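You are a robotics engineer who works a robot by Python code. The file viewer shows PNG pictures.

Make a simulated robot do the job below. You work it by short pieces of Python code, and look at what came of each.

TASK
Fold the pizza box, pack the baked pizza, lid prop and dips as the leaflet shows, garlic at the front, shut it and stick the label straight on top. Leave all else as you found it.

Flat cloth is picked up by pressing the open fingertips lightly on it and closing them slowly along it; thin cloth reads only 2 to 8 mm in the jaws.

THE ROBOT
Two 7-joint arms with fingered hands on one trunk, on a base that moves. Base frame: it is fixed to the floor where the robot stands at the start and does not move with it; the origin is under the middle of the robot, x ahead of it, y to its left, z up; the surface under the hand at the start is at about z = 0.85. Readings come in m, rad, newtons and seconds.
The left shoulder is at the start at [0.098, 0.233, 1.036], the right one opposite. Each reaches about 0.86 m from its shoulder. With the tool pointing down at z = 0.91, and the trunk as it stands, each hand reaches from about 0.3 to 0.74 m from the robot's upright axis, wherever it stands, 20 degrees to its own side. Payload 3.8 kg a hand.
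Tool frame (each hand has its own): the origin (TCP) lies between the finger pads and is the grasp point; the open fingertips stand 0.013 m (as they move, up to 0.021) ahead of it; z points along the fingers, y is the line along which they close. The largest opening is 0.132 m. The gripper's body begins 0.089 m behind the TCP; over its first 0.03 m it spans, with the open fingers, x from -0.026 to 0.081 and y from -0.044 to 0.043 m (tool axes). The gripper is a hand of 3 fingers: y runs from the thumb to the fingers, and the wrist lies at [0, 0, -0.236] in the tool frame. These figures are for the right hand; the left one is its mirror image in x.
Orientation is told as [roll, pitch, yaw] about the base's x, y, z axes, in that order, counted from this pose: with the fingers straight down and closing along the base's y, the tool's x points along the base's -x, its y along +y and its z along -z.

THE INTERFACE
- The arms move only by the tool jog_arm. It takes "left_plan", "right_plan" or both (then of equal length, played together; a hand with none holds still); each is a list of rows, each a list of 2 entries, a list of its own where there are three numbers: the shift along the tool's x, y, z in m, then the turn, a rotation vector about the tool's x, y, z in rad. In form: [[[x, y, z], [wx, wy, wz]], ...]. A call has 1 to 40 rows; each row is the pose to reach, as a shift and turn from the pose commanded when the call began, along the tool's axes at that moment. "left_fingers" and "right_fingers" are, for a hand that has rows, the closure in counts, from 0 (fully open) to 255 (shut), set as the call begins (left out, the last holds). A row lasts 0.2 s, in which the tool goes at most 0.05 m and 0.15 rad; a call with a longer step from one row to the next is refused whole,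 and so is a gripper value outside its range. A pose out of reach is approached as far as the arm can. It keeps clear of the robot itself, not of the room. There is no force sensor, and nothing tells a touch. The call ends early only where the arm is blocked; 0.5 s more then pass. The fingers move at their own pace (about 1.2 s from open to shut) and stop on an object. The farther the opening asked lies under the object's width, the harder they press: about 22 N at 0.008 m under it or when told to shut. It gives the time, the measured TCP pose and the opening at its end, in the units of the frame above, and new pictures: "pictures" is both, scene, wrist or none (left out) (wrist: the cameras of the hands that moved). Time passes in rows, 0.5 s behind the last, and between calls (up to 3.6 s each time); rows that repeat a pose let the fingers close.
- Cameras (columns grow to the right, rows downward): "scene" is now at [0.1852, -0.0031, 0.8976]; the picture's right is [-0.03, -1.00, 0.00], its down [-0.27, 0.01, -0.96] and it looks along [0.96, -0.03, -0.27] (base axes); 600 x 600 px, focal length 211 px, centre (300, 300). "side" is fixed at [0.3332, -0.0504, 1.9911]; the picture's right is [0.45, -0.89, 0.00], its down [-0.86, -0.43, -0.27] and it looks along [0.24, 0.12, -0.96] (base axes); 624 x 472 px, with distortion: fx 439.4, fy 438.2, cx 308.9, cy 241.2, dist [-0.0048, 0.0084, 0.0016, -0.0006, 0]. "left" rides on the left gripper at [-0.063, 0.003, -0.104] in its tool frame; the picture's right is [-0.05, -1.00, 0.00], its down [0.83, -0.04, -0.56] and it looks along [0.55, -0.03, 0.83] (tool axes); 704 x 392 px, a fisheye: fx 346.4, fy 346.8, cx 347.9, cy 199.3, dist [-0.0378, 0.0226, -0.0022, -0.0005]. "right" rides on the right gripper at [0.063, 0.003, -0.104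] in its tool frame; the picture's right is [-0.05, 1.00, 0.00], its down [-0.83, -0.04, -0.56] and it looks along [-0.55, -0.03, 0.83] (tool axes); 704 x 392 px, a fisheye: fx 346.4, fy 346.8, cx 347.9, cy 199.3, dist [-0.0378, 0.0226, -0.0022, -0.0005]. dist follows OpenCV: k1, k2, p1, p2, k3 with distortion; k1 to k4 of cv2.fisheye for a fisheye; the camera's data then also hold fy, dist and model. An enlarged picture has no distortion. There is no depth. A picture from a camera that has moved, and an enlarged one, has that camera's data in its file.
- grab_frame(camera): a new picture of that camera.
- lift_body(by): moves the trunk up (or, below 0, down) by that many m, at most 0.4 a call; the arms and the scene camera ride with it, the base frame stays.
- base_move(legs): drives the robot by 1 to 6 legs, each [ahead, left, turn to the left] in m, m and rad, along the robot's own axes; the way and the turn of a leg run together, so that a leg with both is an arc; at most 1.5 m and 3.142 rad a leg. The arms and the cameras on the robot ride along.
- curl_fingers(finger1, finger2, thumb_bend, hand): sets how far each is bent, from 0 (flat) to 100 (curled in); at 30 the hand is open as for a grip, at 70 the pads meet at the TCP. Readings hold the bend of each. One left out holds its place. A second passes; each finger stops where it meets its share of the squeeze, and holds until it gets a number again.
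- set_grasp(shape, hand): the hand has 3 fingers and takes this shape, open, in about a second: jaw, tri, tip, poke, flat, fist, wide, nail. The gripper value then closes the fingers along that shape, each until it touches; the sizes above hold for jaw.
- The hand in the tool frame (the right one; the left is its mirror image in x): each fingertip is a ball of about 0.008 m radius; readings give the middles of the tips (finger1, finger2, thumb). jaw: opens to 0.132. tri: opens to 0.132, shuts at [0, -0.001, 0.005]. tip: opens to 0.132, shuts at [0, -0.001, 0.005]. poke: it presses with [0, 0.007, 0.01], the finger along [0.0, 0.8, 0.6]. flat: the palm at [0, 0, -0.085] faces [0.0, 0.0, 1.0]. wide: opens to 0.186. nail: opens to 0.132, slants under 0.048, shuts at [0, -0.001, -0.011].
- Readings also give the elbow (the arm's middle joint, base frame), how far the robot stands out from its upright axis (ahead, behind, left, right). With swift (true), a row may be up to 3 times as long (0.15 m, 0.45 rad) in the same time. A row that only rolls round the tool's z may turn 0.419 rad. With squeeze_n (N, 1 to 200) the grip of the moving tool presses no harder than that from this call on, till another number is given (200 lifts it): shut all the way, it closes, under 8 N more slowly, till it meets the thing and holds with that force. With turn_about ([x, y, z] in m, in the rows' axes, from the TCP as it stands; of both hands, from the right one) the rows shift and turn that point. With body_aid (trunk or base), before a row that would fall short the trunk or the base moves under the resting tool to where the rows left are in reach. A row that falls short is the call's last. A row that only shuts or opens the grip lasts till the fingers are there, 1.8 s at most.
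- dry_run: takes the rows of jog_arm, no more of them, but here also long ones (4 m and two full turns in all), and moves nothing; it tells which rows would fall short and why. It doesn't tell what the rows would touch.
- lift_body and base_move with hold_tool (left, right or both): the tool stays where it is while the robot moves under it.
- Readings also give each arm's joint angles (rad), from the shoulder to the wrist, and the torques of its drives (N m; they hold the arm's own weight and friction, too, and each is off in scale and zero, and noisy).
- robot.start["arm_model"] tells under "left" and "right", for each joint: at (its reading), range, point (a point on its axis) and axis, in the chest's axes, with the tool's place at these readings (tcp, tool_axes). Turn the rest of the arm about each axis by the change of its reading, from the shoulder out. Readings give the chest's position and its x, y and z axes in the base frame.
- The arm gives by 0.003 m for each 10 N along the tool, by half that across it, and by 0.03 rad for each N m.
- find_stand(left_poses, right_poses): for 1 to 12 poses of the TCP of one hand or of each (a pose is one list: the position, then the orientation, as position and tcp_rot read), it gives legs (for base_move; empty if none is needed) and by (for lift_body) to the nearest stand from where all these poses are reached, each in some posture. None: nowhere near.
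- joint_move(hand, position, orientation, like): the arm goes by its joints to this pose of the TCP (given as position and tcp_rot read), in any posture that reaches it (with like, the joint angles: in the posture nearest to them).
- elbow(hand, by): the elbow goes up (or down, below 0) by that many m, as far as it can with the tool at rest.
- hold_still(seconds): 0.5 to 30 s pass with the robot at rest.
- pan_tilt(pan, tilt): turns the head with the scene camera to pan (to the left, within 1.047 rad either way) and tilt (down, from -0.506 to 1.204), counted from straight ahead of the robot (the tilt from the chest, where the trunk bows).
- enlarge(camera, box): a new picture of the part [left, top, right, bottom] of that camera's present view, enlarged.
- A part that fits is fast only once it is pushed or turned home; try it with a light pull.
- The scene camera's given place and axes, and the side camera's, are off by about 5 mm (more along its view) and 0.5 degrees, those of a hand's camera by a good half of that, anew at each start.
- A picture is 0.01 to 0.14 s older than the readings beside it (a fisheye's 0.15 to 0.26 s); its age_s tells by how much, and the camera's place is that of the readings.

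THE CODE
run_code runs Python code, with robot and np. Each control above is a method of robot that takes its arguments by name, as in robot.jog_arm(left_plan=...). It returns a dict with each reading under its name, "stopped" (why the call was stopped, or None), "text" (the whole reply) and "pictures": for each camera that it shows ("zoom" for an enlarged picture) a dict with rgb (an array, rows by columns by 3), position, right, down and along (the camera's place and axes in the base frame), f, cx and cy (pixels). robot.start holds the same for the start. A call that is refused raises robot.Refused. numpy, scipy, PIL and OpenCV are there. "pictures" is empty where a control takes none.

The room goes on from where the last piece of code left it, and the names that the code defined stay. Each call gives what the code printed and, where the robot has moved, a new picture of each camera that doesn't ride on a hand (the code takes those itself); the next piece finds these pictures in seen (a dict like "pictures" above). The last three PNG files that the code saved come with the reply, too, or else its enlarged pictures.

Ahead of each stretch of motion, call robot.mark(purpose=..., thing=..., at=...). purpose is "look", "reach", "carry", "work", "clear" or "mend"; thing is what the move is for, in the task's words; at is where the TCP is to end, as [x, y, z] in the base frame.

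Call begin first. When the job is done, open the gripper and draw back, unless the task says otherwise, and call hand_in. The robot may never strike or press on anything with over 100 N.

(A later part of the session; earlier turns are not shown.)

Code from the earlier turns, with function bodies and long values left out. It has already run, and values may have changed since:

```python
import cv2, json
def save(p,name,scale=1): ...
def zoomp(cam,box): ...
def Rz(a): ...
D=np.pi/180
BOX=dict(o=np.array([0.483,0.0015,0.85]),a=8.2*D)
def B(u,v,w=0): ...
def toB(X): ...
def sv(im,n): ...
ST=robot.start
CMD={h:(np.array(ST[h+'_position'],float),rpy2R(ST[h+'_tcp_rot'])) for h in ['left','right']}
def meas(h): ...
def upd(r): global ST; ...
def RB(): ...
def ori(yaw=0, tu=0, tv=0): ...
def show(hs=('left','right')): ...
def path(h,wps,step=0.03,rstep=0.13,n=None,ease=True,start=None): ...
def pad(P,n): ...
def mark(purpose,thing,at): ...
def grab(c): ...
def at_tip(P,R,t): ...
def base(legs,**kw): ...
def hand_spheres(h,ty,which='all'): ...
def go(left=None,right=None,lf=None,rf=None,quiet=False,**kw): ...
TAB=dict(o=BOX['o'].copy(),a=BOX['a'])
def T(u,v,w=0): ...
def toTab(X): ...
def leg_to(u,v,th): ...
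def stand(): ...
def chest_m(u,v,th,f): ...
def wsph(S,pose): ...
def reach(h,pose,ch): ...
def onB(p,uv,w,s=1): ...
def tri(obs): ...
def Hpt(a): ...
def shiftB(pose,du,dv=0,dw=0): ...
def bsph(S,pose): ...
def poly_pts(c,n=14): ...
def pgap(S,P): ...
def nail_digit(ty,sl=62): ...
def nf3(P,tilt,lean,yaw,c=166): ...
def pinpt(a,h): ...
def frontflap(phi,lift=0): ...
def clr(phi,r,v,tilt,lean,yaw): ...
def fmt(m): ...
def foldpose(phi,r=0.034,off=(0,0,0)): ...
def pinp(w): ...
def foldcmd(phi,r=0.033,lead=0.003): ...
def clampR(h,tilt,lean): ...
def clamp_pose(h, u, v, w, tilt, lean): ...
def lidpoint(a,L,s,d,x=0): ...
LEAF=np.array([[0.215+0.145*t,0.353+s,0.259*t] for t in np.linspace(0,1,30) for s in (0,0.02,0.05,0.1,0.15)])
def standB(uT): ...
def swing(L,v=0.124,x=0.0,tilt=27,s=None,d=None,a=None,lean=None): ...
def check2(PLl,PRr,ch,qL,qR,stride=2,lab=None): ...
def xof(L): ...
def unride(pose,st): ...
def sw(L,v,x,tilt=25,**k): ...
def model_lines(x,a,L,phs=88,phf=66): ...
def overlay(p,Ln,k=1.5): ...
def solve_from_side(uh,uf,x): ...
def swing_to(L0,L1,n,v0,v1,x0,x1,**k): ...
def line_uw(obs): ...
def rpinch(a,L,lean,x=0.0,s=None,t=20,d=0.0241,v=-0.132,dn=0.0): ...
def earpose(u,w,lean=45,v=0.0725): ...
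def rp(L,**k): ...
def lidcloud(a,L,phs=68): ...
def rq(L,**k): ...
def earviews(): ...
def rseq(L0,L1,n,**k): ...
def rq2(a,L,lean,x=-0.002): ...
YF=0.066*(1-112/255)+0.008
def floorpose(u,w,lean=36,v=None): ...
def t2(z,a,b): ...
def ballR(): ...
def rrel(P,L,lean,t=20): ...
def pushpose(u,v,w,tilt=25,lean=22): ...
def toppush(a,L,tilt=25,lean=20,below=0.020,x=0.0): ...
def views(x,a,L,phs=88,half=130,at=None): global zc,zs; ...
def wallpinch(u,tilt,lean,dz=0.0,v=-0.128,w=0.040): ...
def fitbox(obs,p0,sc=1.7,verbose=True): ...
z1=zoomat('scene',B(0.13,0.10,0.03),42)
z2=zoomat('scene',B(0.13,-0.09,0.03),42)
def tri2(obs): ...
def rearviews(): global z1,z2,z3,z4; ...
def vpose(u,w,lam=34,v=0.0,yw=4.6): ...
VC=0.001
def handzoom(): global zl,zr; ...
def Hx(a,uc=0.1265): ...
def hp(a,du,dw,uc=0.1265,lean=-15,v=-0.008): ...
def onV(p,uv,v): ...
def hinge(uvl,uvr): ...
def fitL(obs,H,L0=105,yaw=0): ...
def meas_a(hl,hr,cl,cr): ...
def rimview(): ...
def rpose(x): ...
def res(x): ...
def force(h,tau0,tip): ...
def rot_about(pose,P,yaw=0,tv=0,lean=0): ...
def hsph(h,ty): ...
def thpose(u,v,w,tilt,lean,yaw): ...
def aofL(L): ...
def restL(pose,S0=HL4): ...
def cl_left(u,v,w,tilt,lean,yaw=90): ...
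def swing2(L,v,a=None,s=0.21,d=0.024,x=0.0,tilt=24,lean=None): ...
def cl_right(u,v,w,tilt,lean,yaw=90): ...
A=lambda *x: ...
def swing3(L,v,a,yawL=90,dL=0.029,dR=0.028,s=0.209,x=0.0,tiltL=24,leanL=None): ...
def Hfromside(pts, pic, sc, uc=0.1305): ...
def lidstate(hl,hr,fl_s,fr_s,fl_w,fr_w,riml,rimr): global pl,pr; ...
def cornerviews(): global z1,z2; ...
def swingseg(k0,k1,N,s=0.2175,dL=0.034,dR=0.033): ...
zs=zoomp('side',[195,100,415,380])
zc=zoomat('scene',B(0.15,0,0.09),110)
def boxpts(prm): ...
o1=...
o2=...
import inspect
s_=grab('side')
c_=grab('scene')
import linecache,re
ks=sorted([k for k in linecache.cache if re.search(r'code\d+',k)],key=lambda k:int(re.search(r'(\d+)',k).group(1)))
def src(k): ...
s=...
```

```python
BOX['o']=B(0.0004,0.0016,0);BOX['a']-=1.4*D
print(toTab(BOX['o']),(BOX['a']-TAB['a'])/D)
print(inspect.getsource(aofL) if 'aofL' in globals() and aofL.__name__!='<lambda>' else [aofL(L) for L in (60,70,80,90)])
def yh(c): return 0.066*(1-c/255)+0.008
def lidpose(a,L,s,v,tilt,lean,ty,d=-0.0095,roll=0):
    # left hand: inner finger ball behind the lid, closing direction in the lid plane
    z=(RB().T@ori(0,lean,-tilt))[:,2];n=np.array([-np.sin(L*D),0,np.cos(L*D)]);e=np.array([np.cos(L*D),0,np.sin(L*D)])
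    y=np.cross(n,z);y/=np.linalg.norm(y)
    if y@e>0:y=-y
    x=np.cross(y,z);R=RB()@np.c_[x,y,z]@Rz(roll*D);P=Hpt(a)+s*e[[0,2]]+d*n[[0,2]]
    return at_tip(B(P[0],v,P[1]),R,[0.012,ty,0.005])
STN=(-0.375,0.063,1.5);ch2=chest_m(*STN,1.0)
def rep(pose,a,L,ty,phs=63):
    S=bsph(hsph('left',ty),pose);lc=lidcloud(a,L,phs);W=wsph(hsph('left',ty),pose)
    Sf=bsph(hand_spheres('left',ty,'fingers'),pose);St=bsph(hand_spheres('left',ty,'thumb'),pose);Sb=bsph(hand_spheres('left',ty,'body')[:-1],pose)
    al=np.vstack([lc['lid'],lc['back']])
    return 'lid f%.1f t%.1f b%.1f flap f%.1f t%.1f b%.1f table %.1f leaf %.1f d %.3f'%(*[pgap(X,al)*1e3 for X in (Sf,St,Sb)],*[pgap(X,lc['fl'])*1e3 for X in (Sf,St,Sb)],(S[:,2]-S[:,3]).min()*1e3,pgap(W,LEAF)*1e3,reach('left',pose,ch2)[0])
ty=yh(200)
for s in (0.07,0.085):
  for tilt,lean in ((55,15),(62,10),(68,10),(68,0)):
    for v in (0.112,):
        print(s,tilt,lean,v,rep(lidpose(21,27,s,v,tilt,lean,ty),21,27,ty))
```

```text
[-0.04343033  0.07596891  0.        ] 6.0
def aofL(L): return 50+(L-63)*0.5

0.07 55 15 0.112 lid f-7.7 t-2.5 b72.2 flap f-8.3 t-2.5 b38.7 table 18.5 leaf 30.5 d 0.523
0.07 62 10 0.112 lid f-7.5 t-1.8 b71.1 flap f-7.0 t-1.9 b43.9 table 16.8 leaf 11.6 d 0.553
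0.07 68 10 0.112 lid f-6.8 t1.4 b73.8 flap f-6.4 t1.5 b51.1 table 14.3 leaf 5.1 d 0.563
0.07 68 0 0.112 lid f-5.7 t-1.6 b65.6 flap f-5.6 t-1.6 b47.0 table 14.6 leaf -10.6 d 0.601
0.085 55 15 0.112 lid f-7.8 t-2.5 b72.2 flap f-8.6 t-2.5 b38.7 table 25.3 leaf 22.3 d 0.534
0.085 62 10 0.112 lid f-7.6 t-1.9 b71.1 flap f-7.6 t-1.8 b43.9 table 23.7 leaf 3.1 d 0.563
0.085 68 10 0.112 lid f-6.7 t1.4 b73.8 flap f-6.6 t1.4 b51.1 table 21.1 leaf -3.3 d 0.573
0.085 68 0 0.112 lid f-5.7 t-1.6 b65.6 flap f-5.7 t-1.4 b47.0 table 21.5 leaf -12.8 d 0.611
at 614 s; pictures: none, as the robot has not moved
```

```python
from scipy.optimize import brentq
def lidtouch(a,L,s,v,tilt,lean,ty,roll=0,g=0.0):
    lc=lidcloud(a,L,63);al=np.vstack([lc['lid'],lc['back'],lc['fl']])
    H=hsph('left',ty)
    f=lambda d:pgap(bsph(H,lidpose(a,L,s,v,tilt,lean,ty,d,roll)),al)-g
    d=-0.06
    while f(d)>0 and d<0: d+=0.002
    d=brentq(f,d-0.002,d);return lidpose(a,L,s,v,tilt,lean,ty,d,roll),d
def fine(a,L,phs=63):
    pass
for (a,L,s,v,tilt,lean,c,roll) in [(21,27,0.07,0.106,55,22,200,0),(21,27,0.07,0.106,55,22,200,10),(21,27,0.07,0.106,55,22,200,-10),(24,40,0.07,0.106,55,16,200,0),(27,55,0.07,0.106,52,5,200,0),(30,68,0.07,0.106,48,-8,200,0),(31,74,0.07,0.10,46,-15,200,0),(31,74,0.07,0.06,44,-17,200,0),(31,74,0.07,0.02,44,-17,200,0)]:
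    ty=yh(c);P,d=lidtouch(a,L,s,v,tilt,lean,ty,roll)
    print(L,v,tilt,lean,'d %.4f'%d,rep(P,a,L,ty),toB(P[0]+P[1]@np.array([0.012,ty,0.005])).round(3))
```

```text
27 0.106 55 22 d -0.0326 lid f0.0 t15.4 b56.6 flap f-0.0 t15.4 b30.4 table -2.6 leaf 27.5 d 0.515 [0.257 0.106 0.024]
27 0.106 55 22 d -0.0280 lid f0.0 t1.6 b58.6 flap f0.0 t1.7 b29.8 table 3.9 leaf 27.0 d 0.510 [0.254 0.106 0.028]
27 0.106 55 22 d -0.0410 lid f-0.0 t32.3 b53.7 flap f0.1 t32.3 b32.0 table -11.8 leaf 26.7 d 0.522 [0.26  0.106 0.017]
40 0.106 55 16 d -0.0280 lid f1.5 t0.0 b51.5 flap f1.5 t0.2 b25.4 table 25.4 leaf 26.0 d 0.519 [0.25  0.106 0.048]
55 0.106 52 5 d -0.0314 lid f10.5 t0.0 b28.9 flap f10.6 t0.0 b19.5 table 48.8 leaf 29.3 d 0.542 [0.243 0.106 0.066]
68 0.106 48 -8 d -0.0143 lid f0.0 t0.3 b14.2 flap f-0.0 t0.3 b13.6 table 72.8 leaf 59.5 d 0.556 [0.215 0.106 0.089]
74 0.1 46 -15 d -0.0111 lid f-0.0 t8.9 b11.9 flap f0.3 t11.6 b11.9 table 77.8 leaf 76.2 d 0.572 [0.205 0.1   0.094]
74 0.06 44 -17 d -0.0112 lid f0.0 t9.3 b5.2 flap f4.1 t34.3 b5.3 table 77.2 leaf 79.8 d 0.581 [0.205 0.06  0.094]
74 0.02 44 -17 d -0.0114 lid f-0.0 t9.5 b1.0 flap f29.2 t70.4 b2.3 table 77.1 leaf 94.9 d 0.586 [0.206 0.02  0.094]
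at 614 s; pictures: none, as the robot has not moved
```

```python
c=200;ty=yh(c);KL=[]
for (a,L,s,v,tilt,lean,roll) in [(21,27,0.08,0.112,57,20,4),(24,40,0.08,0.112,55,13,-3),(27,53,0.08,0.112,52,3,-6),(29,64,0.078,0.110,48,-8,-3),(31,72,0.075,0.10,45,-15,0),(31,73,0.07,0.06,44,-16,0),(30,72,0.06,0.02,44,-16,0)]:
    P,d=lidtouch(a,L,s,v,tilt,lean,ty,roll);KL.append(P)
    print(L,v,tilt,lean,'d %.4f'%d,rep(P,a,L,ty),toB(P[0]+P[1]@np.array([0.012,ty,0.005])).round(3),(RB().T@P[1][:,1]).round(2))
print((RB().T@pushpose(0.19,0,0.03,44,-15)[1]).round(2))
for P in (pushpose(0.192,0.008,0.05,44,-15),pushpose(0.196,0.008,0.034,44,-15),pushpose(0.1915,0.008,0.020,44,-15)):
    for L in (62,66,70): print(L,rep(P,23,L,YF))
```

```text
27 0.112 57 20 d -0.0237 lid f0.0 t8.1 b66.7 flap f0.0 t8.1 b38.7 table 10.4 leaf 20.4 d 0.524 [0.261 0.112 0.037] [-0.86 -0.05 -0.5 ]
40 0.112 55 13 d -0.0219 lid f0.0 t2.9 b57.5 flap f0.1 t2.9 b31.3 table 35.6 leaf 21.4 d 0.532 [0.254 0.112 0.059] [-0.78  0.2  -0.6 ]
53 0.112 52 3 d -0.0207 lid f2.3 t-0.0 b37.8 flap f2.3 t0.1 b24.4 table 58.2 leaf 25.7 d 0.549 [0.242 0.112 0.078] [-0.61  0.46 -0.65]
64 0.11 48 -8 d -0.0138 lid f0.0 t0.4 b18.5 flap f0.0 t0.4 b16.7 table 74.7 leaf 47.7 d 0.566 [0.223 0.11  0.092] [-0.38  0.66 -0.65]
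72 0.1 45 -15 d -0.0115 lid f0.0 t8.3 b8.6 flap f0.1 t9.7 b8.6 table 80.9 leaf 75.0 d 0.575 [0.209 0.1   0.098] [-0.21  0.73 -0.65]
73 0.06 44 -16 d -0.0113 lid f0.0 t9.1 b1.8 flap f2.2 t32.4 b1.9 table 76.7 leaf 81.8 d 0.578 [0.207 0.06  0.093] [-0.2   0.74 -0.64]
72 0.02 44 -16 d -0.0175 lid f5.7 t14.7 b-0.0 flap f29.9 t70.5 b1.1 table 63.7 leaf 87.8 d 0.590 [0.211 0.02  0.081] [-0.21  0.74 -0.64]
[[-0.97 -0.   -0.26]
 [ 0.18  0.72 -0.67]
 [ 0.19 -0.69 -0.69]]
62 lid f-10.0 t5.7 b-20.9 flap f54.9 t96.4 b-49.7 table 37.2 leaf 120.1 d 0.570
66 lid f-11.3 t-4.3 b-34.6 flap f53.5 t94.5 b-45.0 table 37.2 leaf 120.1 d 0.570
70 lid f-10.3 t-9.6 b-37.6 flap f52.8 t93.4 b-37.6 table 37.2 leaf 120.1 d 0.570
62 lid f-10.5 t-4.9 b-30.4 flap f53.1 t94.4 b-47.7 table 21.2 leaf 111.6 d 0.577
66 lid f-9.0 t-9.5 b-38.8 flap f52.7 t93.4 b-40.5 table 21.2 leaf 111.6 d 0.577
70 lid f-4.5 t-7.8 b-32.0 flap f53.1 t93.2 b-32.0 table 21.2 leaf 111.6 d 0.577
62 lid f-10.1 t-7.2 b-32.5 flap f52.8 t94.0 b-46.3 table 7.2 leaf 109.8 d 0.576
66 lid f-8.6 t-10.0 b-38.8 flap f52.7 t93.3 b-39.8 table 7.2 leaf 109.8 d 0.576
70 lid f-4.0 t-7.9 b-31.6 flap f53.1 t93.2 b-31.5 table 7.2 leaf 109.8 d 0.576
at 614 s; pictures: none, as the robot has not moved
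```

```python
c=200;ty=yh(c);KL=[];KS=[(21,27,0.08,0.112,57,20,4),(23,40,0.08,0.112,55,13,-3),(26,53,0.08,0.112,52,3,-6),(28,64,0.078,0.110,48,-9,-3),(30,71,0.075,0.10,45,-17,0),(30,72,0.073,0.06,44,-20,0),(30,72,0.07,0.025,44,-20,0)]
for (a,L,s,v,tilt,lean,roll) in KS:
    P,d=lidtouch(a,L,s,v,tilt,lean,ty,roll);KL.append(P)
    print(L,v,tilt,lean,'d %.4f'%d,rep(P,a,L,ty),toB(P[0]+P[1]@np.array([0.012,ty,0.005])).round(3))
K0=lidtouch(21,27,0.08,0.112,57,20,ty,4,0.003)[0]
pre=shiftB(K0,-0.004,0.05,0.008)
def restL2(pose,a,ty):
    S=bsph(hsph('left',ty),pose)
    for L in np.arange(100,50,-1.0):
        if pgap(S,lidcloud(a,L)['lid'])<0: return L
for P in (pushpose(0.208,0.012,0.062,44,-20),pushpose(0.199,0.008,0.036,44,-20),pushpose(0.193,0.008,0.020,44,-20),hp(26,0.008,-0.0055,0.129,-20,0.008),):
    L=restL2(P,23,YF);print(L,rep(P,23,L+1,YF))
# start poses after the base move
x0,y0,h0=ST['robot x, y, heading'];P1=T(*STN[:2]);h1=TAB['a']+STN[2]*D
mv=lambda pose:(Rz(h1-h0)@(pose[0]-[x0,y0,0])+[P1[0],P1[1],0],Rz(h1-h0)@pose[1])
sL,sR=mv(CMD['left']),mv(CMD['right']);print(toB(sL[0]),toB(sR[0]))
midL=(B(0.19,0.19,0.10),ori(90,18,-45))
PL=path('left',[midL,pre,K0],start=sL);hov=vpose(0.1455,0.08,34,VC);PR=path('right',[hov],start=sR,n=len(PL));print(len(PL),len(PR))
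LC=np.vstack(list(lidcloud(21,27,63).values()));LCf=LC
wl=poly_pts([(0.127,0.128,0),(0.127,0.128,0.054),(-0.13,0.128,0.054),(-0.13,0.128,0)],14)
print([round(pgap(bsph(hsph('left',ty),p),np.vstack([LC,wl]))*1e3) for p in PL]);print([round(pgap(wsph(hsph('left',ty),p),LEAF)*1e3) for p in PL])
n=max(len(PL),len(PR));qL,qR=check2(pad(PL,n),pad(PR,n),ch2,ST['left_joint angles'],ST['right_joint angles'],4)
PL2=path('left',KL[1:],start=K0);VP=vpose(0.1335,0.0195,28,VC)
qL,qR=check2(PL2,[VP]*len(PL2),ch2,qL,qR,3)
```

```text
27 0.112 57 20 d -0.0237 lid f0.0 t8.1 b66.7 flap f0.0 t8.1 b38.7 table 10.4 leaf 20.4 d 0.524 [0.261 0.112 0.037]
40 0.112 55 13 d -0.0219 lid f0.0 t2.9 b57.5 flap f0.1 t2.9 b31.3 table 34.8 leaf 20.7 d 0.532 [0.254 0.112 0.058]
53 0.112 52 3 d -0.0207 lid f2.3 t-0.0 b37.8 flap f2.3 t0.1 b24.4 table 57.3 leaf 25.0 d 0.550 [0.242 0.112 0.077]
64 0.11 48 -9 d -0.0136 lid f-0.0 t1.4 b18.3 flap f0.0 t1.4 b16.9 table 73.7 leaf 46.8 d 0.570 [0.223 0.11  0.092]
71 0.1 45 -17 d -0.0111 lid f0.0 t8.7 b9.4 flap f0.1 t11.3 b9.4 table 78.8 leaf 70.1 d 0.585 [0.211 0.1   0.096]
72 0.06 44 -20 d -0.0111 lid f0.0 t9.4 b8.1 flap f5.8 t36.9 b8.3 table 76.8 leaf 66.0 d 0.597 [0.209 0.06  0.095]
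72 0.025 44 -20 d -0.0110 lid f0.0 t9.5 b4.7 flap f26.6 t67.8 b5.3 table 74.0 leaf 80.7 d 0.601 [0.208 0.025 0.092]
74.0 lid f6.8 t0.1 b7.6 flap f56.1 t94.6 b9.1 table 47.6 leaf 98.5 d 0.604
76.0 lid f6.0 t1.0 b10.9 flap f60.3 t99.2 b14.1 table 21.6 leaf 98.9 d 0.601
78.0 lid f3.3 t1.1 b13.1 flap f60.6 t99.7 b19.0 table 5.6 leaf 97.8 d 0.599
100.0 lid f-3.7 t16.8 b44.9 flap f62.3 t113.4 b66.5 table 5.8 leaf 102.5 d 0.592
[0.05364921 0.14004672 0.14940696] [ 0.0536949  -0.14090775  0.15024343]
12 14
[74, 73, 72, 62, 50, 36, 17, 21, 29, 31, 20, 3]
[235, 212, 187, 161, 133, 105, 75, 46, 30, 25, 19, 17]
0 R e0.000 d0.342 [-0.13 -0.35  0.52] [ 2.3  1.2 -2.2  2.2 -1.1  0.6  0.9] | L e0.000 d0.316 [-0.2   0.55  0.49] [ 2.2  1.4 -2.2  2.3 -1.3  0.6  1.1] gap 0.236 body 0.145 minv -0.405 leaf 0.204
4 R e0.000 d0.356 [-0.09 -0.27  0.54] [ 2.3  0.9 -2.2  2.1 -1.4  0.6  0.9] | L e0.000 d0.398 [-0.19  0.57  0.43] [ 1.8  1.5 -2.   2.  -0.8  0.4  0.4] gap 0.214 body 0.120 minv -0.323 leaf 0.099
8 R e0.000 d0.375 [-0.08 -0.17  0.54] [ 2.4  0.6 -2.2  2.  -1.7  0.6  0.8] | L e0.000 d0.516 [-0.15  0.55  0.3 ] [ 1.2  1.2 -1.4  1.4 -0.5  0.5 -0.4] gap 0.162 body 0.090 minv -0.222 leaf 0.024
12 R e0.000 d0.392 [-0.07 -0.1   0.53] [ 2.4  0.4 -2.2  2.  -1.9  0.7  0.8] | L e0.000 d0.527 [-0.12  0.53  0.28] [ 1.2  1.1 -1.4  1.4 -0.5  0.5 -0.4] gap 0.094 body 0.059 minv -0.195 leaf 0.017
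13 R e0.000 d0.396 [-0.07 -0.09  0.52] [ 2.4  0.3 -2.3  2.  -2.   0.7  0.8] | L e0.000 d0.527 [-0.12  0.53  0.28] [ 1.2  1.1 -1.4  1.4 -0.5  0.5 -0.4] gap 0.086 body 0.052 minv -0.190 leaf 0.017
0 R e0.000 d0.415 [-0.05 -0.08  0.48] [ 2.3  0.3 -2.3  1.9 -2.   0.6  0.7] | L e0.000 d0.529 [-0.12  0.52  0.28] [ 1.2  1.1 -1.4  1.4 -0.5  0.5 -0.5] gap 0.072 body 0.051 minv -0.187 leaf 0.018
3 R e0.000 d0.415 [-0.05 -0.08  0.48] [ 2.3  0.3 -2.3  1.9 -2.   0.6  0.7] | L e0.000 d0.538 [-0.11  0.52  0.3 ] [ 1.3  1.  -1.4  1.3 -0.6  0.7 -0.6] gap 0.076 body 0.051 minv -0.187 leaf 0.021
6 R e0.000 d0.415 [-0.05 -0.08  0.48] [ 2.3  0.3 -2.3  1.9 -2.   0.6  0.7] | L e0.000 d0.559 [-0.09  0.49  0.31] [ 1.4  1.  -1.3  1.2 -0.6  1.  -0.8] gap 0.085 body 0.051 minv -0.187 leaf 0.030
9 R e0.000 d0.415 [-0.05 -0.08  0.48] [ 2.3  0.3 -2.3  1.9 -2.   0.6  0.7] | L e0.000 d0.580 [-0.06  0.45  0.32] [ 1.5  0.8 -1.3  1.  -0.7  1.3 -1.1] gap 0.083 body 0.051 minv -0.187 leaf 0.066
12 R e0.000 d0.415 [-0.05 -0.08  0.48] [ 2.3  0.3 -2.3  1.9 -2.   0.6  0.7] | L e0.000 d0.598 [-0.04  0.39  0.31] [ 1.5  0.7 -1.4  0.8 -0.7  1.4 -1.1] gap 0.055 body 0.051 minv -0.187 leaf 0.072
13 R e0.000 d0.415 [-0.05 -0.08  0.48] [ 2.3  0.3 -2.3  1.9 -2.   0.6  0.7] | L e0.000 d0.601 [-0.03  0.38  0.31] [ 1.5  0.6 -1.4  0.8 -0.7  1.4 -1.1] gap 0.054 body 0.051 minv -0.187 leaf 0.081
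at 614 s; pictures: none, as the robot has not moved
```

```python
mark('mend','lid and rear ears of the pizza box (lid sprang open)',pre[0])
upd(robot.set_grasp(shape='jaw',hand='left'))
r=base([leg_to(*STN)])
PL=path('left',[midL,pre]);PR=path('right',[hov],n=max(len(PL),13));PL=path('left',[midL,pre],n=len(PR))
assert min(pgap(bsph(hsph('left',0.04),p),np.vstack([LC,wl])) for p in PL)>0.004
go(left=PL,right=PR,lf=200,rf=0)
upd(robot.curl_fingers(hand='right',finger2=63));print(ST['right_bend'],ST['right_fingertips'],ST['left_fingertips'])
zs=zoomp('side',[195,110,415,360]);sv(overlay(zs,model_lines(0,21,27,63,62),1.7),'a.png')
pr=grab('right');pl=grab('left');sv(np.vstack([overlay(pr,model_lines(0,21,27,66,62),1.7),overlay(pl,model_lines(0,21,27,63,62),1.7)]),'b.png')
zr=zoomp('right',[400,80,660,340]);zl=zoomp('right',[80,100,340,360]);sv(np.hstack([zl['rgb'],zr['rgb']]),'c.png')
```

```text
stopped: None
stand [-0.373  0.065] 1.7 out [0.466, 0.28, 0.542, 0.51]
left B [280.6 175.   45.9] err [-0.5  0.6 -0.7] roterr [-0.2  0.1 -0.1] w 0.0292 elb [-53. 476. 279.] q [ 1.14  1.14 -1.28  1.35 -0.48  0.58 -0.49]
    tips(B) [[267.6, 177.6, 24.1], [258.5, 161.3, 40.9], [301.4, 172.8, 55.3]] tq [15.29, 8.34, 4.96, 3.32, 0.05, -0.22, -0.23]
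right B [139.8   0.   79.8] err [ 2.1 -0.9 -1. ] roterr [0.2 0.1 0. ] w 0.1314 elb [ -48. -157.  523.] q [ 2.38  0.35 -2.25  1.95 -1.99  0.7   0.74]
    tips(B) [[147.9, -74.5, 79.1], [128.3, -72.4, 65.1], [147.1, 75.9, 80.2]] tq [12.33, 6.8, 3.06, -2.08, -0.4, 0.23, 0.05]
[30.0, 59.0, 31.0] [[0.0124, 0.0738, 0.0049], [-0.012, 0.0248, 0.0075], [-0.0004, -0.075, 0.0045]] [[-0.012, 0.022, 0.0046], [0.0131, 0.0223, 0.0059], [0.0002, -0.0226, 0.004]]
at 621 s; pictures: scene, side, a.png, b.png, c.png
```

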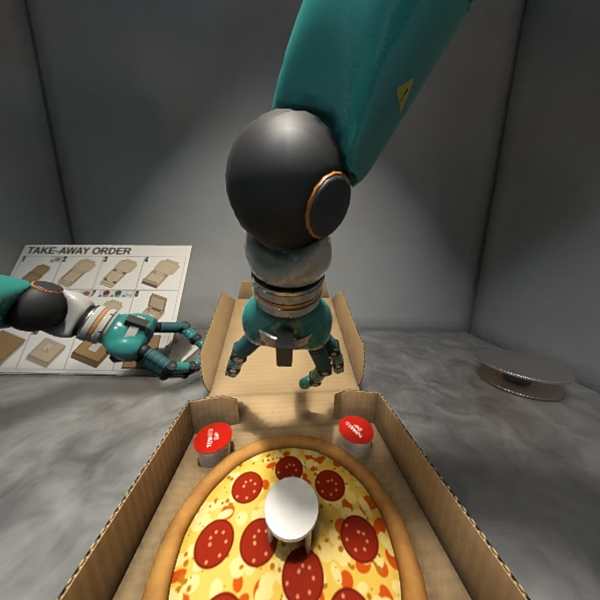

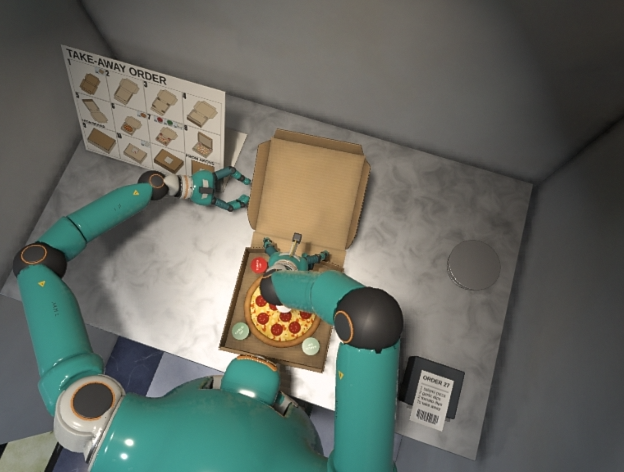

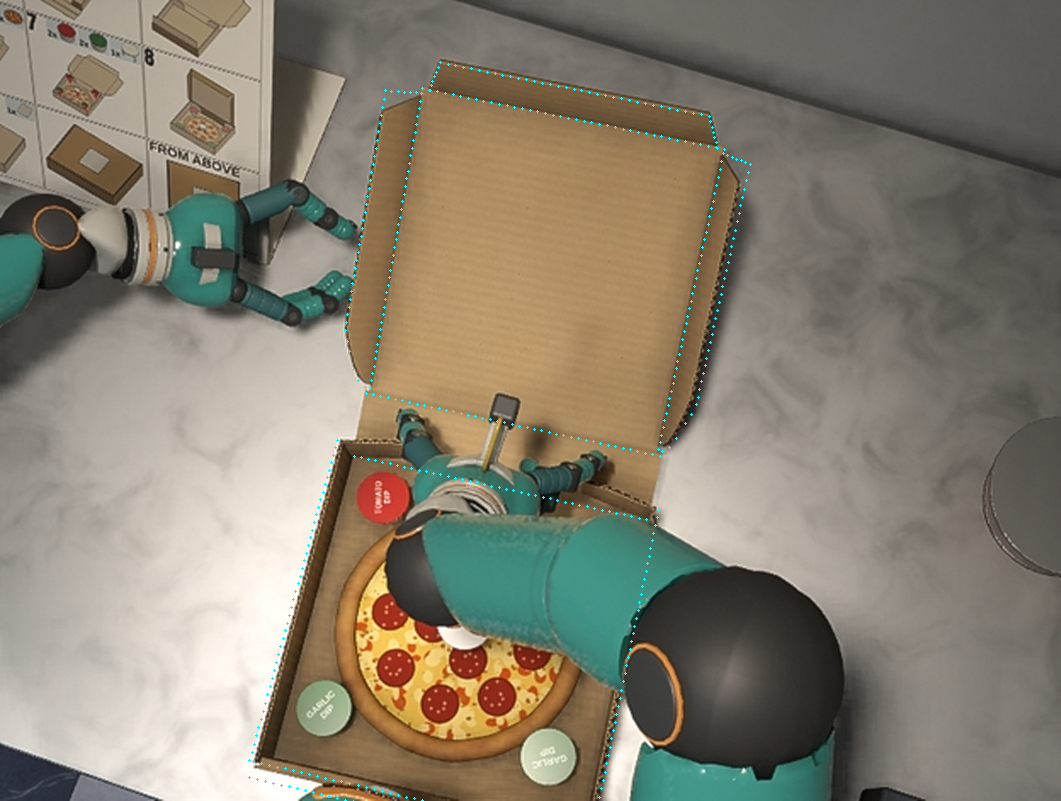

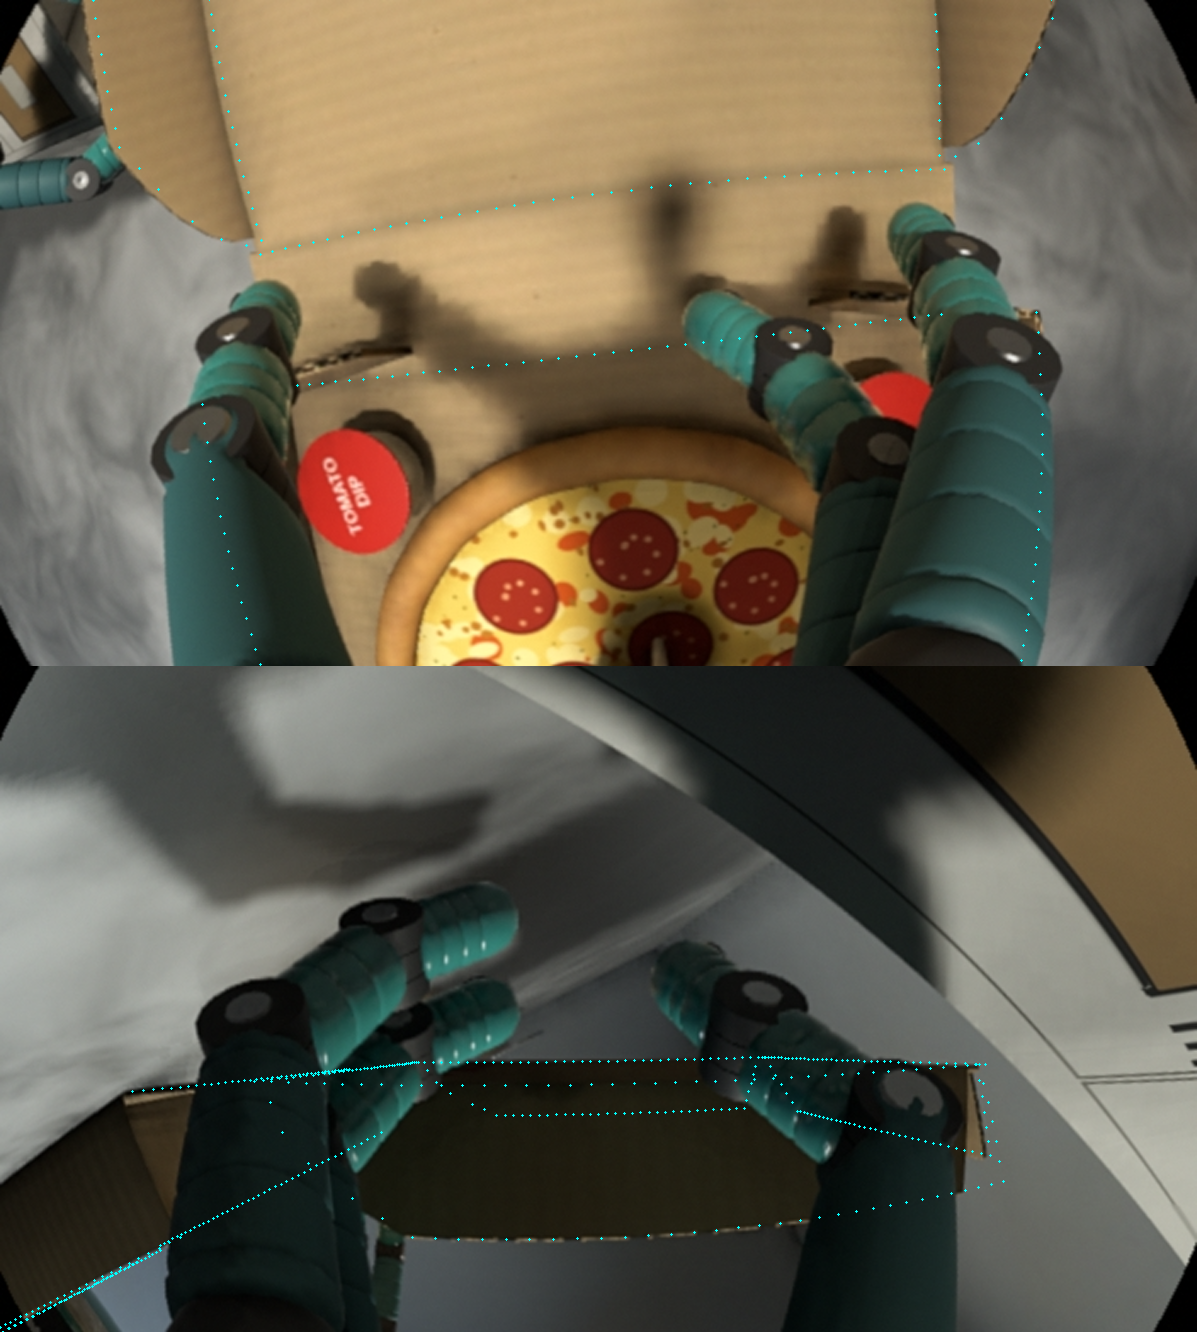

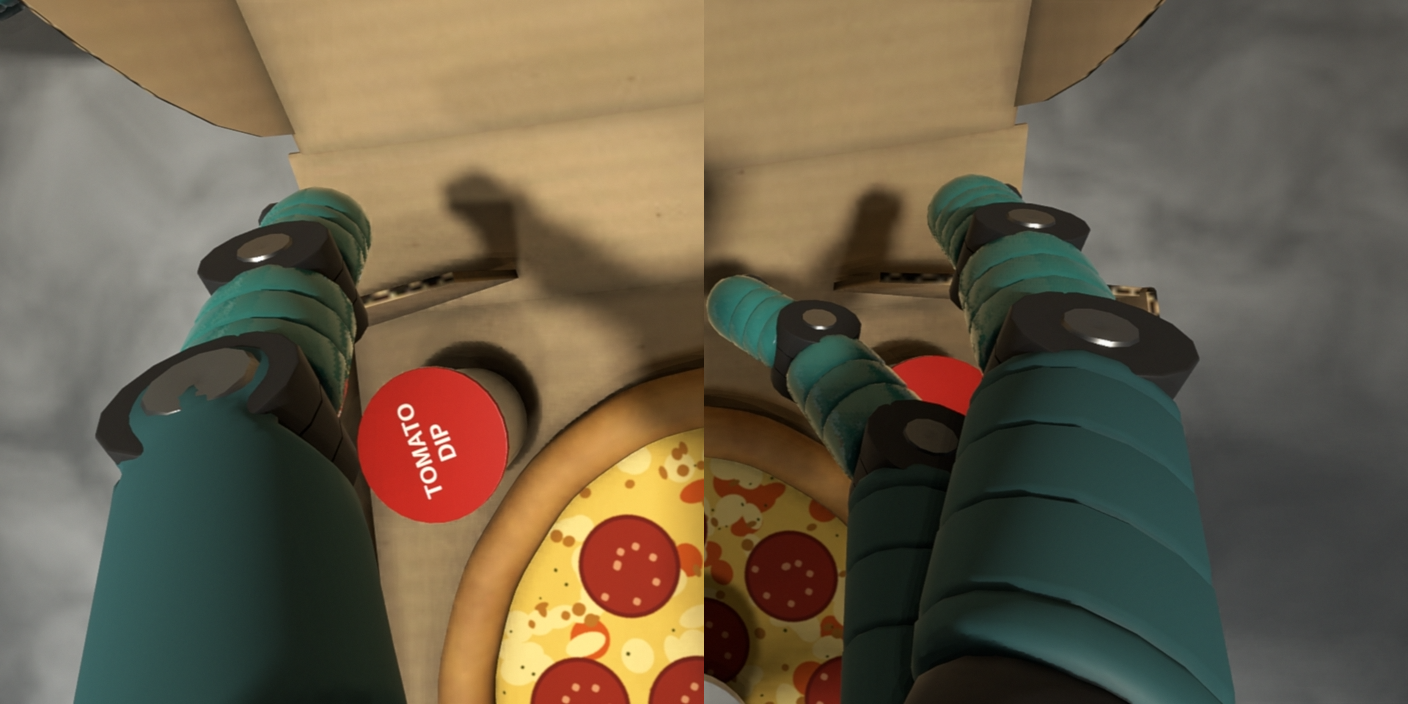

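```python
print('ear tips bottom',onB(zl,(517,277),0.005).round(4),onB(zr,(131,288),0.005).round(4))
print('crease',onB(zl,(560,291),0.003).round(4),onB(zl,(690,276),0.003).round(4),onB(zr,(60,322),0.003).round(4))
print('hinge ends',onB(zl,(289,153),0.023).round(4),onB(zr,(323,124),0.023).round(4))
print('ear top',onB(zl,(455,273),0.046).round(4),onB(zr,(177,277),0.046).round(4),'wall corner',onB(zr,(453,288),0.054).round(4))
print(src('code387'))
im=np.hstack([zl['rgb'],zr['rgb']]).astype(float)[150:450,350:1000];sv(cv2.resize(np.clip(255*(im/255)**0.7*1.3,0,255).astype(np.uint8),None,fx=2,fy=2,interpolation=cv2.INTER_CUBIC),'a.png')
```

```text
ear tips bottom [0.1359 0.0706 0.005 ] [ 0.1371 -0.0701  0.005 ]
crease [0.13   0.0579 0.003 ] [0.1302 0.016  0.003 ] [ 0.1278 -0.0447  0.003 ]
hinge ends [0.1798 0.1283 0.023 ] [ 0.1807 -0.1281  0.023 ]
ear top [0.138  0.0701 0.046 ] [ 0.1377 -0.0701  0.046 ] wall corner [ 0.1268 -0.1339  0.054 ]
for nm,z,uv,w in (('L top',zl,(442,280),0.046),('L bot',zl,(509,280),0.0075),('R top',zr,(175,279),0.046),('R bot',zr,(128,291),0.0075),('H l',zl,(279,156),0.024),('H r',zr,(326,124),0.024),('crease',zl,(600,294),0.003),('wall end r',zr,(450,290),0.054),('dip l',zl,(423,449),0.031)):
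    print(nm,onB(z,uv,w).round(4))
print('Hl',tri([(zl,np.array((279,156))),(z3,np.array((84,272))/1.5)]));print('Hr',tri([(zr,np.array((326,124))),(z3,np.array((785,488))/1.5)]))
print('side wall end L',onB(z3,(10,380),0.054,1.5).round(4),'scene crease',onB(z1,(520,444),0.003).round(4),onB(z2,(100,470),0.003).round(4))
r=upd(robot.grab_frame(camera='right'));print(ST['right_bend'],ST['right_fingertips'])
at 621 s; pictures: a.png
```

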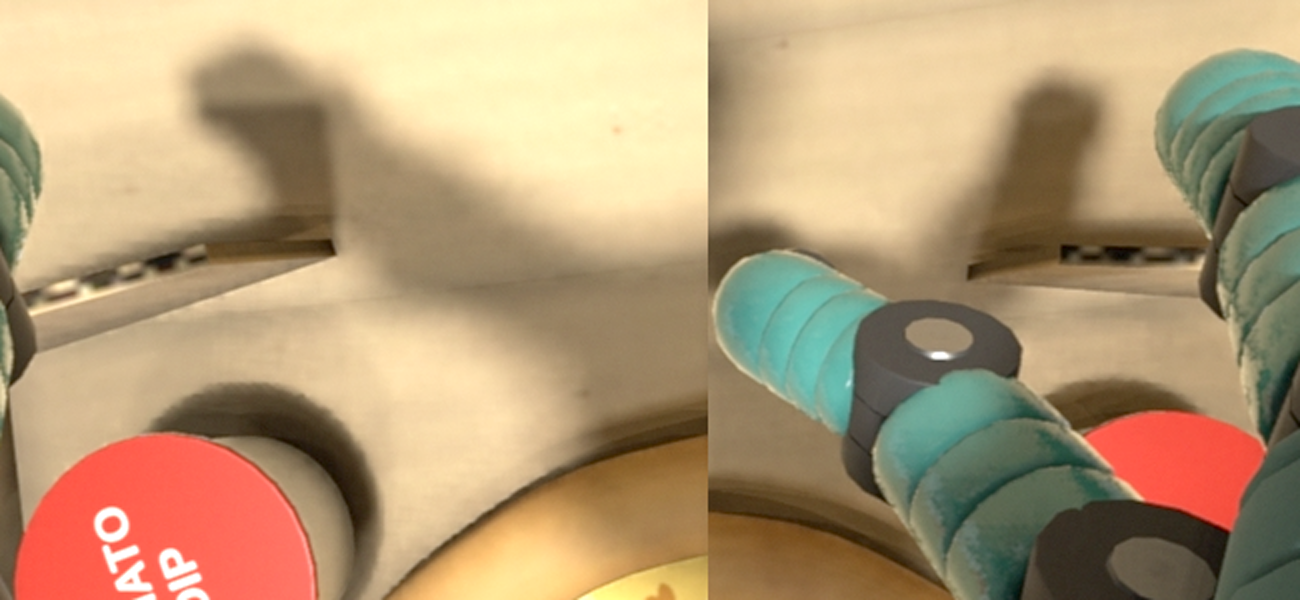

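```python
LAM=28;UC=0.130
PR=path('right',[vpose(0.150,0.060,30,VC),vpose(0.1495,0.046,LAM,VC),vpose(0.143,0.035,LAM,VC),vpose(0.1345,0.0245,LAM,VC),vpose(0.134,0.0195,LAM,VC)],n=13)
PL=path('left',[K0],n=13)
mark('mend','rear ears of the pizza box',PR[-1][0])
go(left=PL,right=PR);print(ST['right_bend'],ST['right_fingertips'])
ew=toB(meas('right')[0])[2]-toB(CMD['right'][0])[2];print('ew',ew)
rearviews();handzoom()
```

```text
left B [284.6 123.9  36. ] err [-0.5 -0.5 -2.6] roterr [-0.  -0.1 -0. ] w 0.0292 elb [-33. 453. 272.] q [ 1.19  1.05 -1.34  1.36 -0.53  0.48 -0.42]
    tips(B) [[271.7, 126.5, 14.2], [262.5, 110.1, 30.9], [305.4, 121.7, 45.5]] tq [16.69, 6.98, 4.46, 3.14, -0.08, -0.26, -0.17]
right B [128.9   0.4  22.8] err [ 2.5 -0.5  1.7] roterr [ 0.1  0.  -0.1] w 0.135 elb [ -23. -169.  476.] q [ 2.22  0.32 -2.23  1.87 -1.97  0.71  0.67]
    tips(B) [[136.8, -74.2, 21.3], [119.4, -17.3, 12.2], [136.0, 75.2, 21.6]] tq [11.76, 4.16, 3.34, -0.84, 0.21, -0.4, 0.01]
[30.0, 63.0, 31.0] [[0.0124, 0.0738, 0.0049], [-0.0118, 0.0187, 0.0049], [-0.0004, -0.075, 0.0045]]
ew 0.0017145916285125073
at 624 s; pictures: scene, side, a.png, b.png, c.png
```

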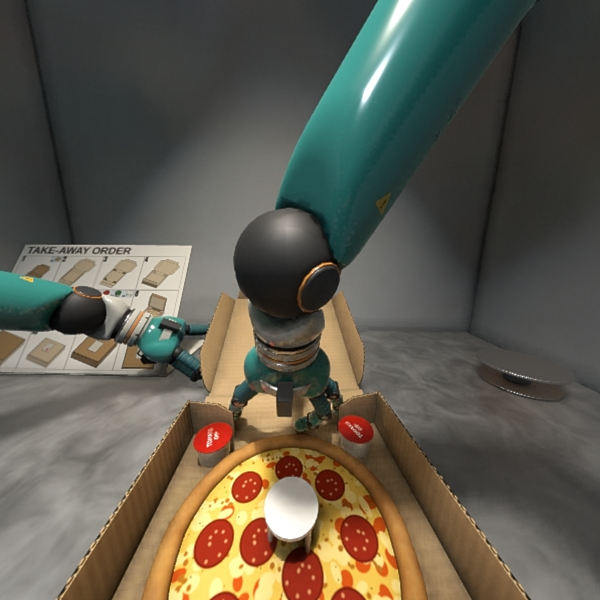

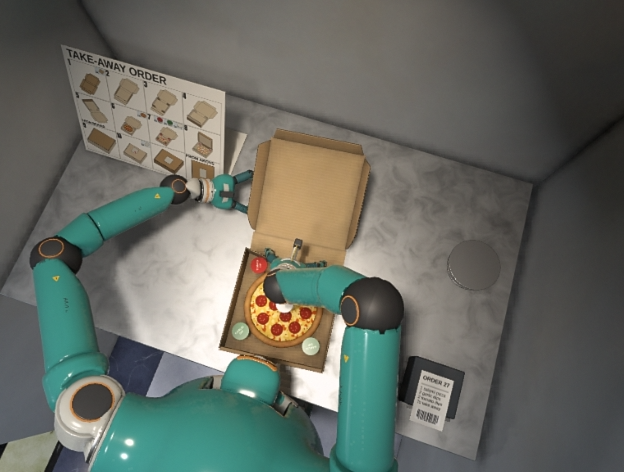

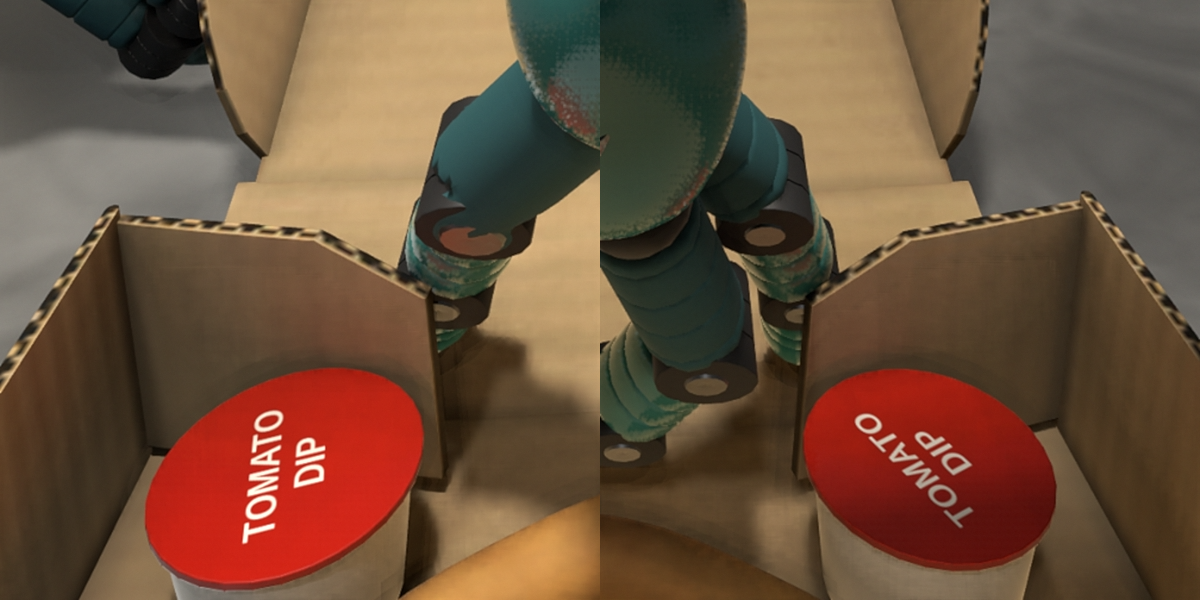

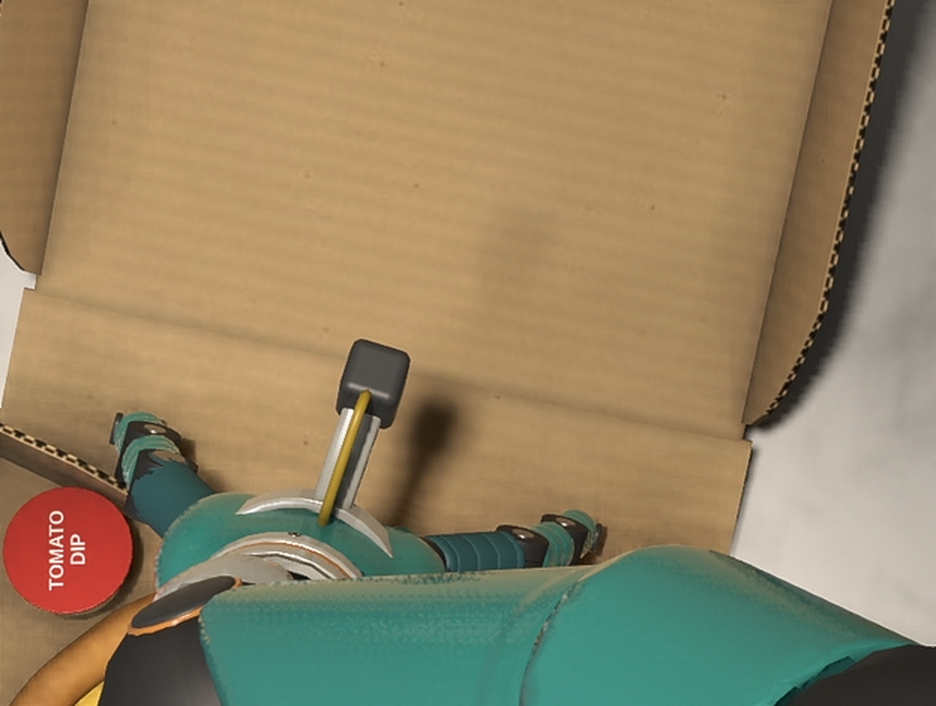

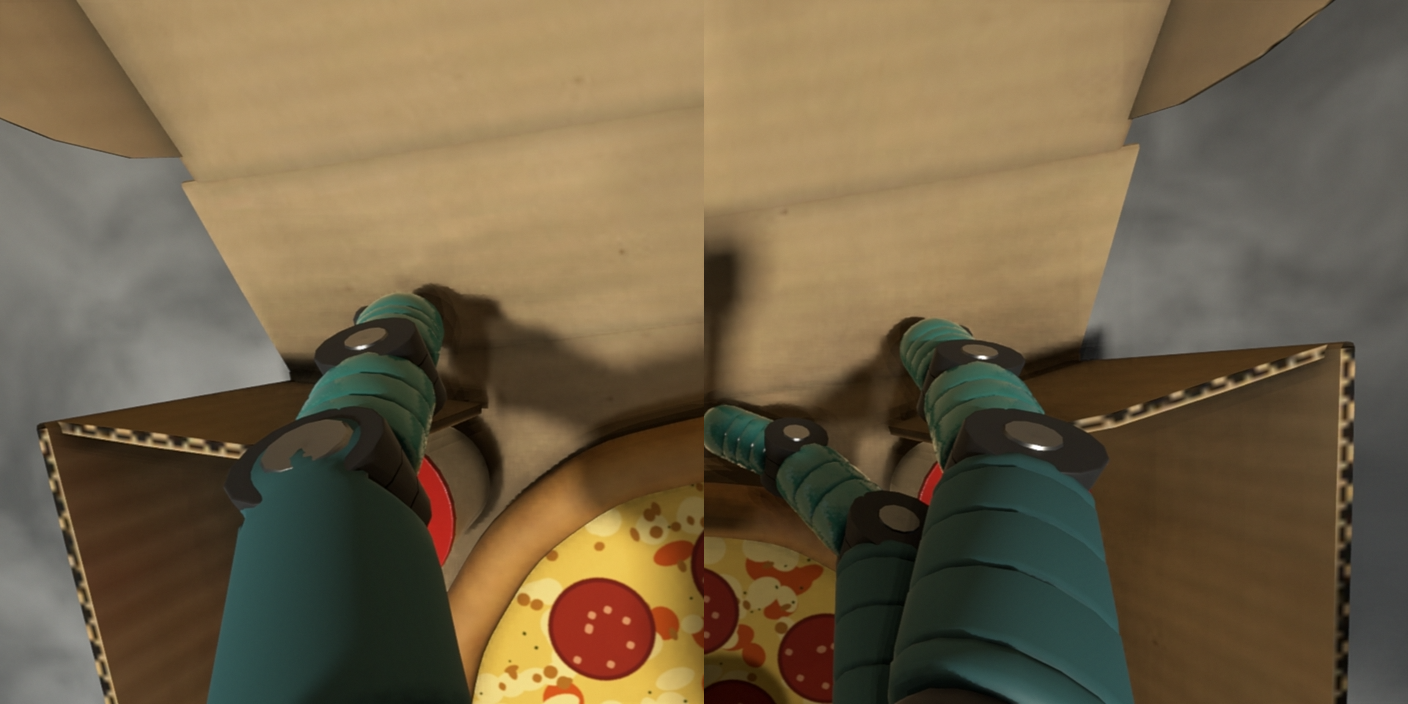

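```python
print('ear tips bottom',onB(zl,(484,404),0.005).round(4),onB(zr,(186,428),0.005).round(4))
print('crease',onB(zl,(600,333),0.003).round(4),onB(zl,(290,380),0.003).round(4),onB(zr,(378,361),0.003).round(4))
print('scene ear bottoms',onB(z1,(445,490),0.004).round(4),onB(z2,(195,475),0.004).round(4),'crease',onB(z1,(520,417),0.003).round(4))
print('dip rear',onB(z1,(330,368),0.031).round(4),onB(z2,(290,368),0.031).round(4))
print('tips top',tri([(z1,A(428,290)),(zl,A(432,400))]))
meas_a((182,183),(435,144),(290,380),(378,361))
```

```text
ear tips bottom [0.1144 0.0698 0.005 ] [ 0.115  -0.0711  0.005 ]
crease [0.1308 0.0335 0.003 ] [0.1277 0.1294 0.003 ] [ 0.129  -0.1312  0.003 ]
scene ear bottoms [0.113  0.0713 0.004 ] [ 0.1174 -0.0651  0.004 ] crease [0.13   0.0608 0.003 ]
dip rear [0.1131 0.0898 0.031 ] [ 0.1122 -0.0808  0.031 ]
tips top (array([0.1219, 0.0704, 0.0353]), array([0.005, 0.005]))
H [0.1795 0.123  0.0271] [ 0.1823 -0.127   0.0247] C [0.1277 0.1294 0.003 ] [ 0.129  -0.1312  0.003 ] a 25.3 len 0.0559
at 624 s; pictures: none, as the robot has not moved
```

```python
cr=CMD['right'];m=meas('right');Pf=m[0]+m[1]@A(-0.0118,0.0187,0.0049)-A(0,0,0.008)
RC=shiftB(rot_about(cr,Pf,lean=6),-0.0005,0,-0.0005)
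print([toB(RC[0]+RC[1]@np.array(t)).round(4) for t in ST['right_fingertips']])
W=[shiftB(K,0.001,0,0.002) for K in KL]
PL=path('left',W[1:],n=19);PR=path('right',[RC],n=8)
mark('work','lid of the pizza box',PL[-1][0])
go(left=PL,right=PR);print(ST['right_bend'],ST['left_fingertips'])
views(0.001,28,72,65,at=(0.16,0,0.10),half=130)
```

```text
[array([ 0.1321, -0.0736,  0.0208]), array([ 0.1158, -0.0168,  0.0097]), array([0.1312, 0.0757, 0.0206])]
left B [224.6  10.2 105.3] err [-1.5 -0.4 -1.5] roterr [-0.1  0.1 -0.1] w 0.0292 elb [ 38. 294. 307.] q [ 1.53  0.59 -1.33  0.76 -0.73  1.43 -1.07]
    tips(B) [[229.5, 22.8, 83.7], [206.0, 24.2, 92.5], [227.6, -9.4, 116.8]] tq [20.92, 5.17, 2.98, 2.33, 0.24, 0.06, -0.25]
right B [126.    0.6  23.1] err [ 2.  -0.3  1.9] roterr [-0.1 -0.  -0.2] w 0.1348 elb [ -20. -163.  469.] q [ 2.2   0.3  -2.22  1.93 -2.16  0.83  0.85]
    tips(B) [[133.9, -74.0, 21.4], [116.3, -17.3, 12.4], [133.4, 75.4, 22.4]] tq [11.13, 4.31, 3.35, -0.94, -0.06, -0.34, 0.11]
[30.0, 63.0, 31.0] [[-0.012, 0.022, 0.0046], [0.0131, 0.0223, 0.0059], [0.0002, -0.0226, 0.004]]
at 629 s; pictures: scene, side, a.png, b.png, c.png
```

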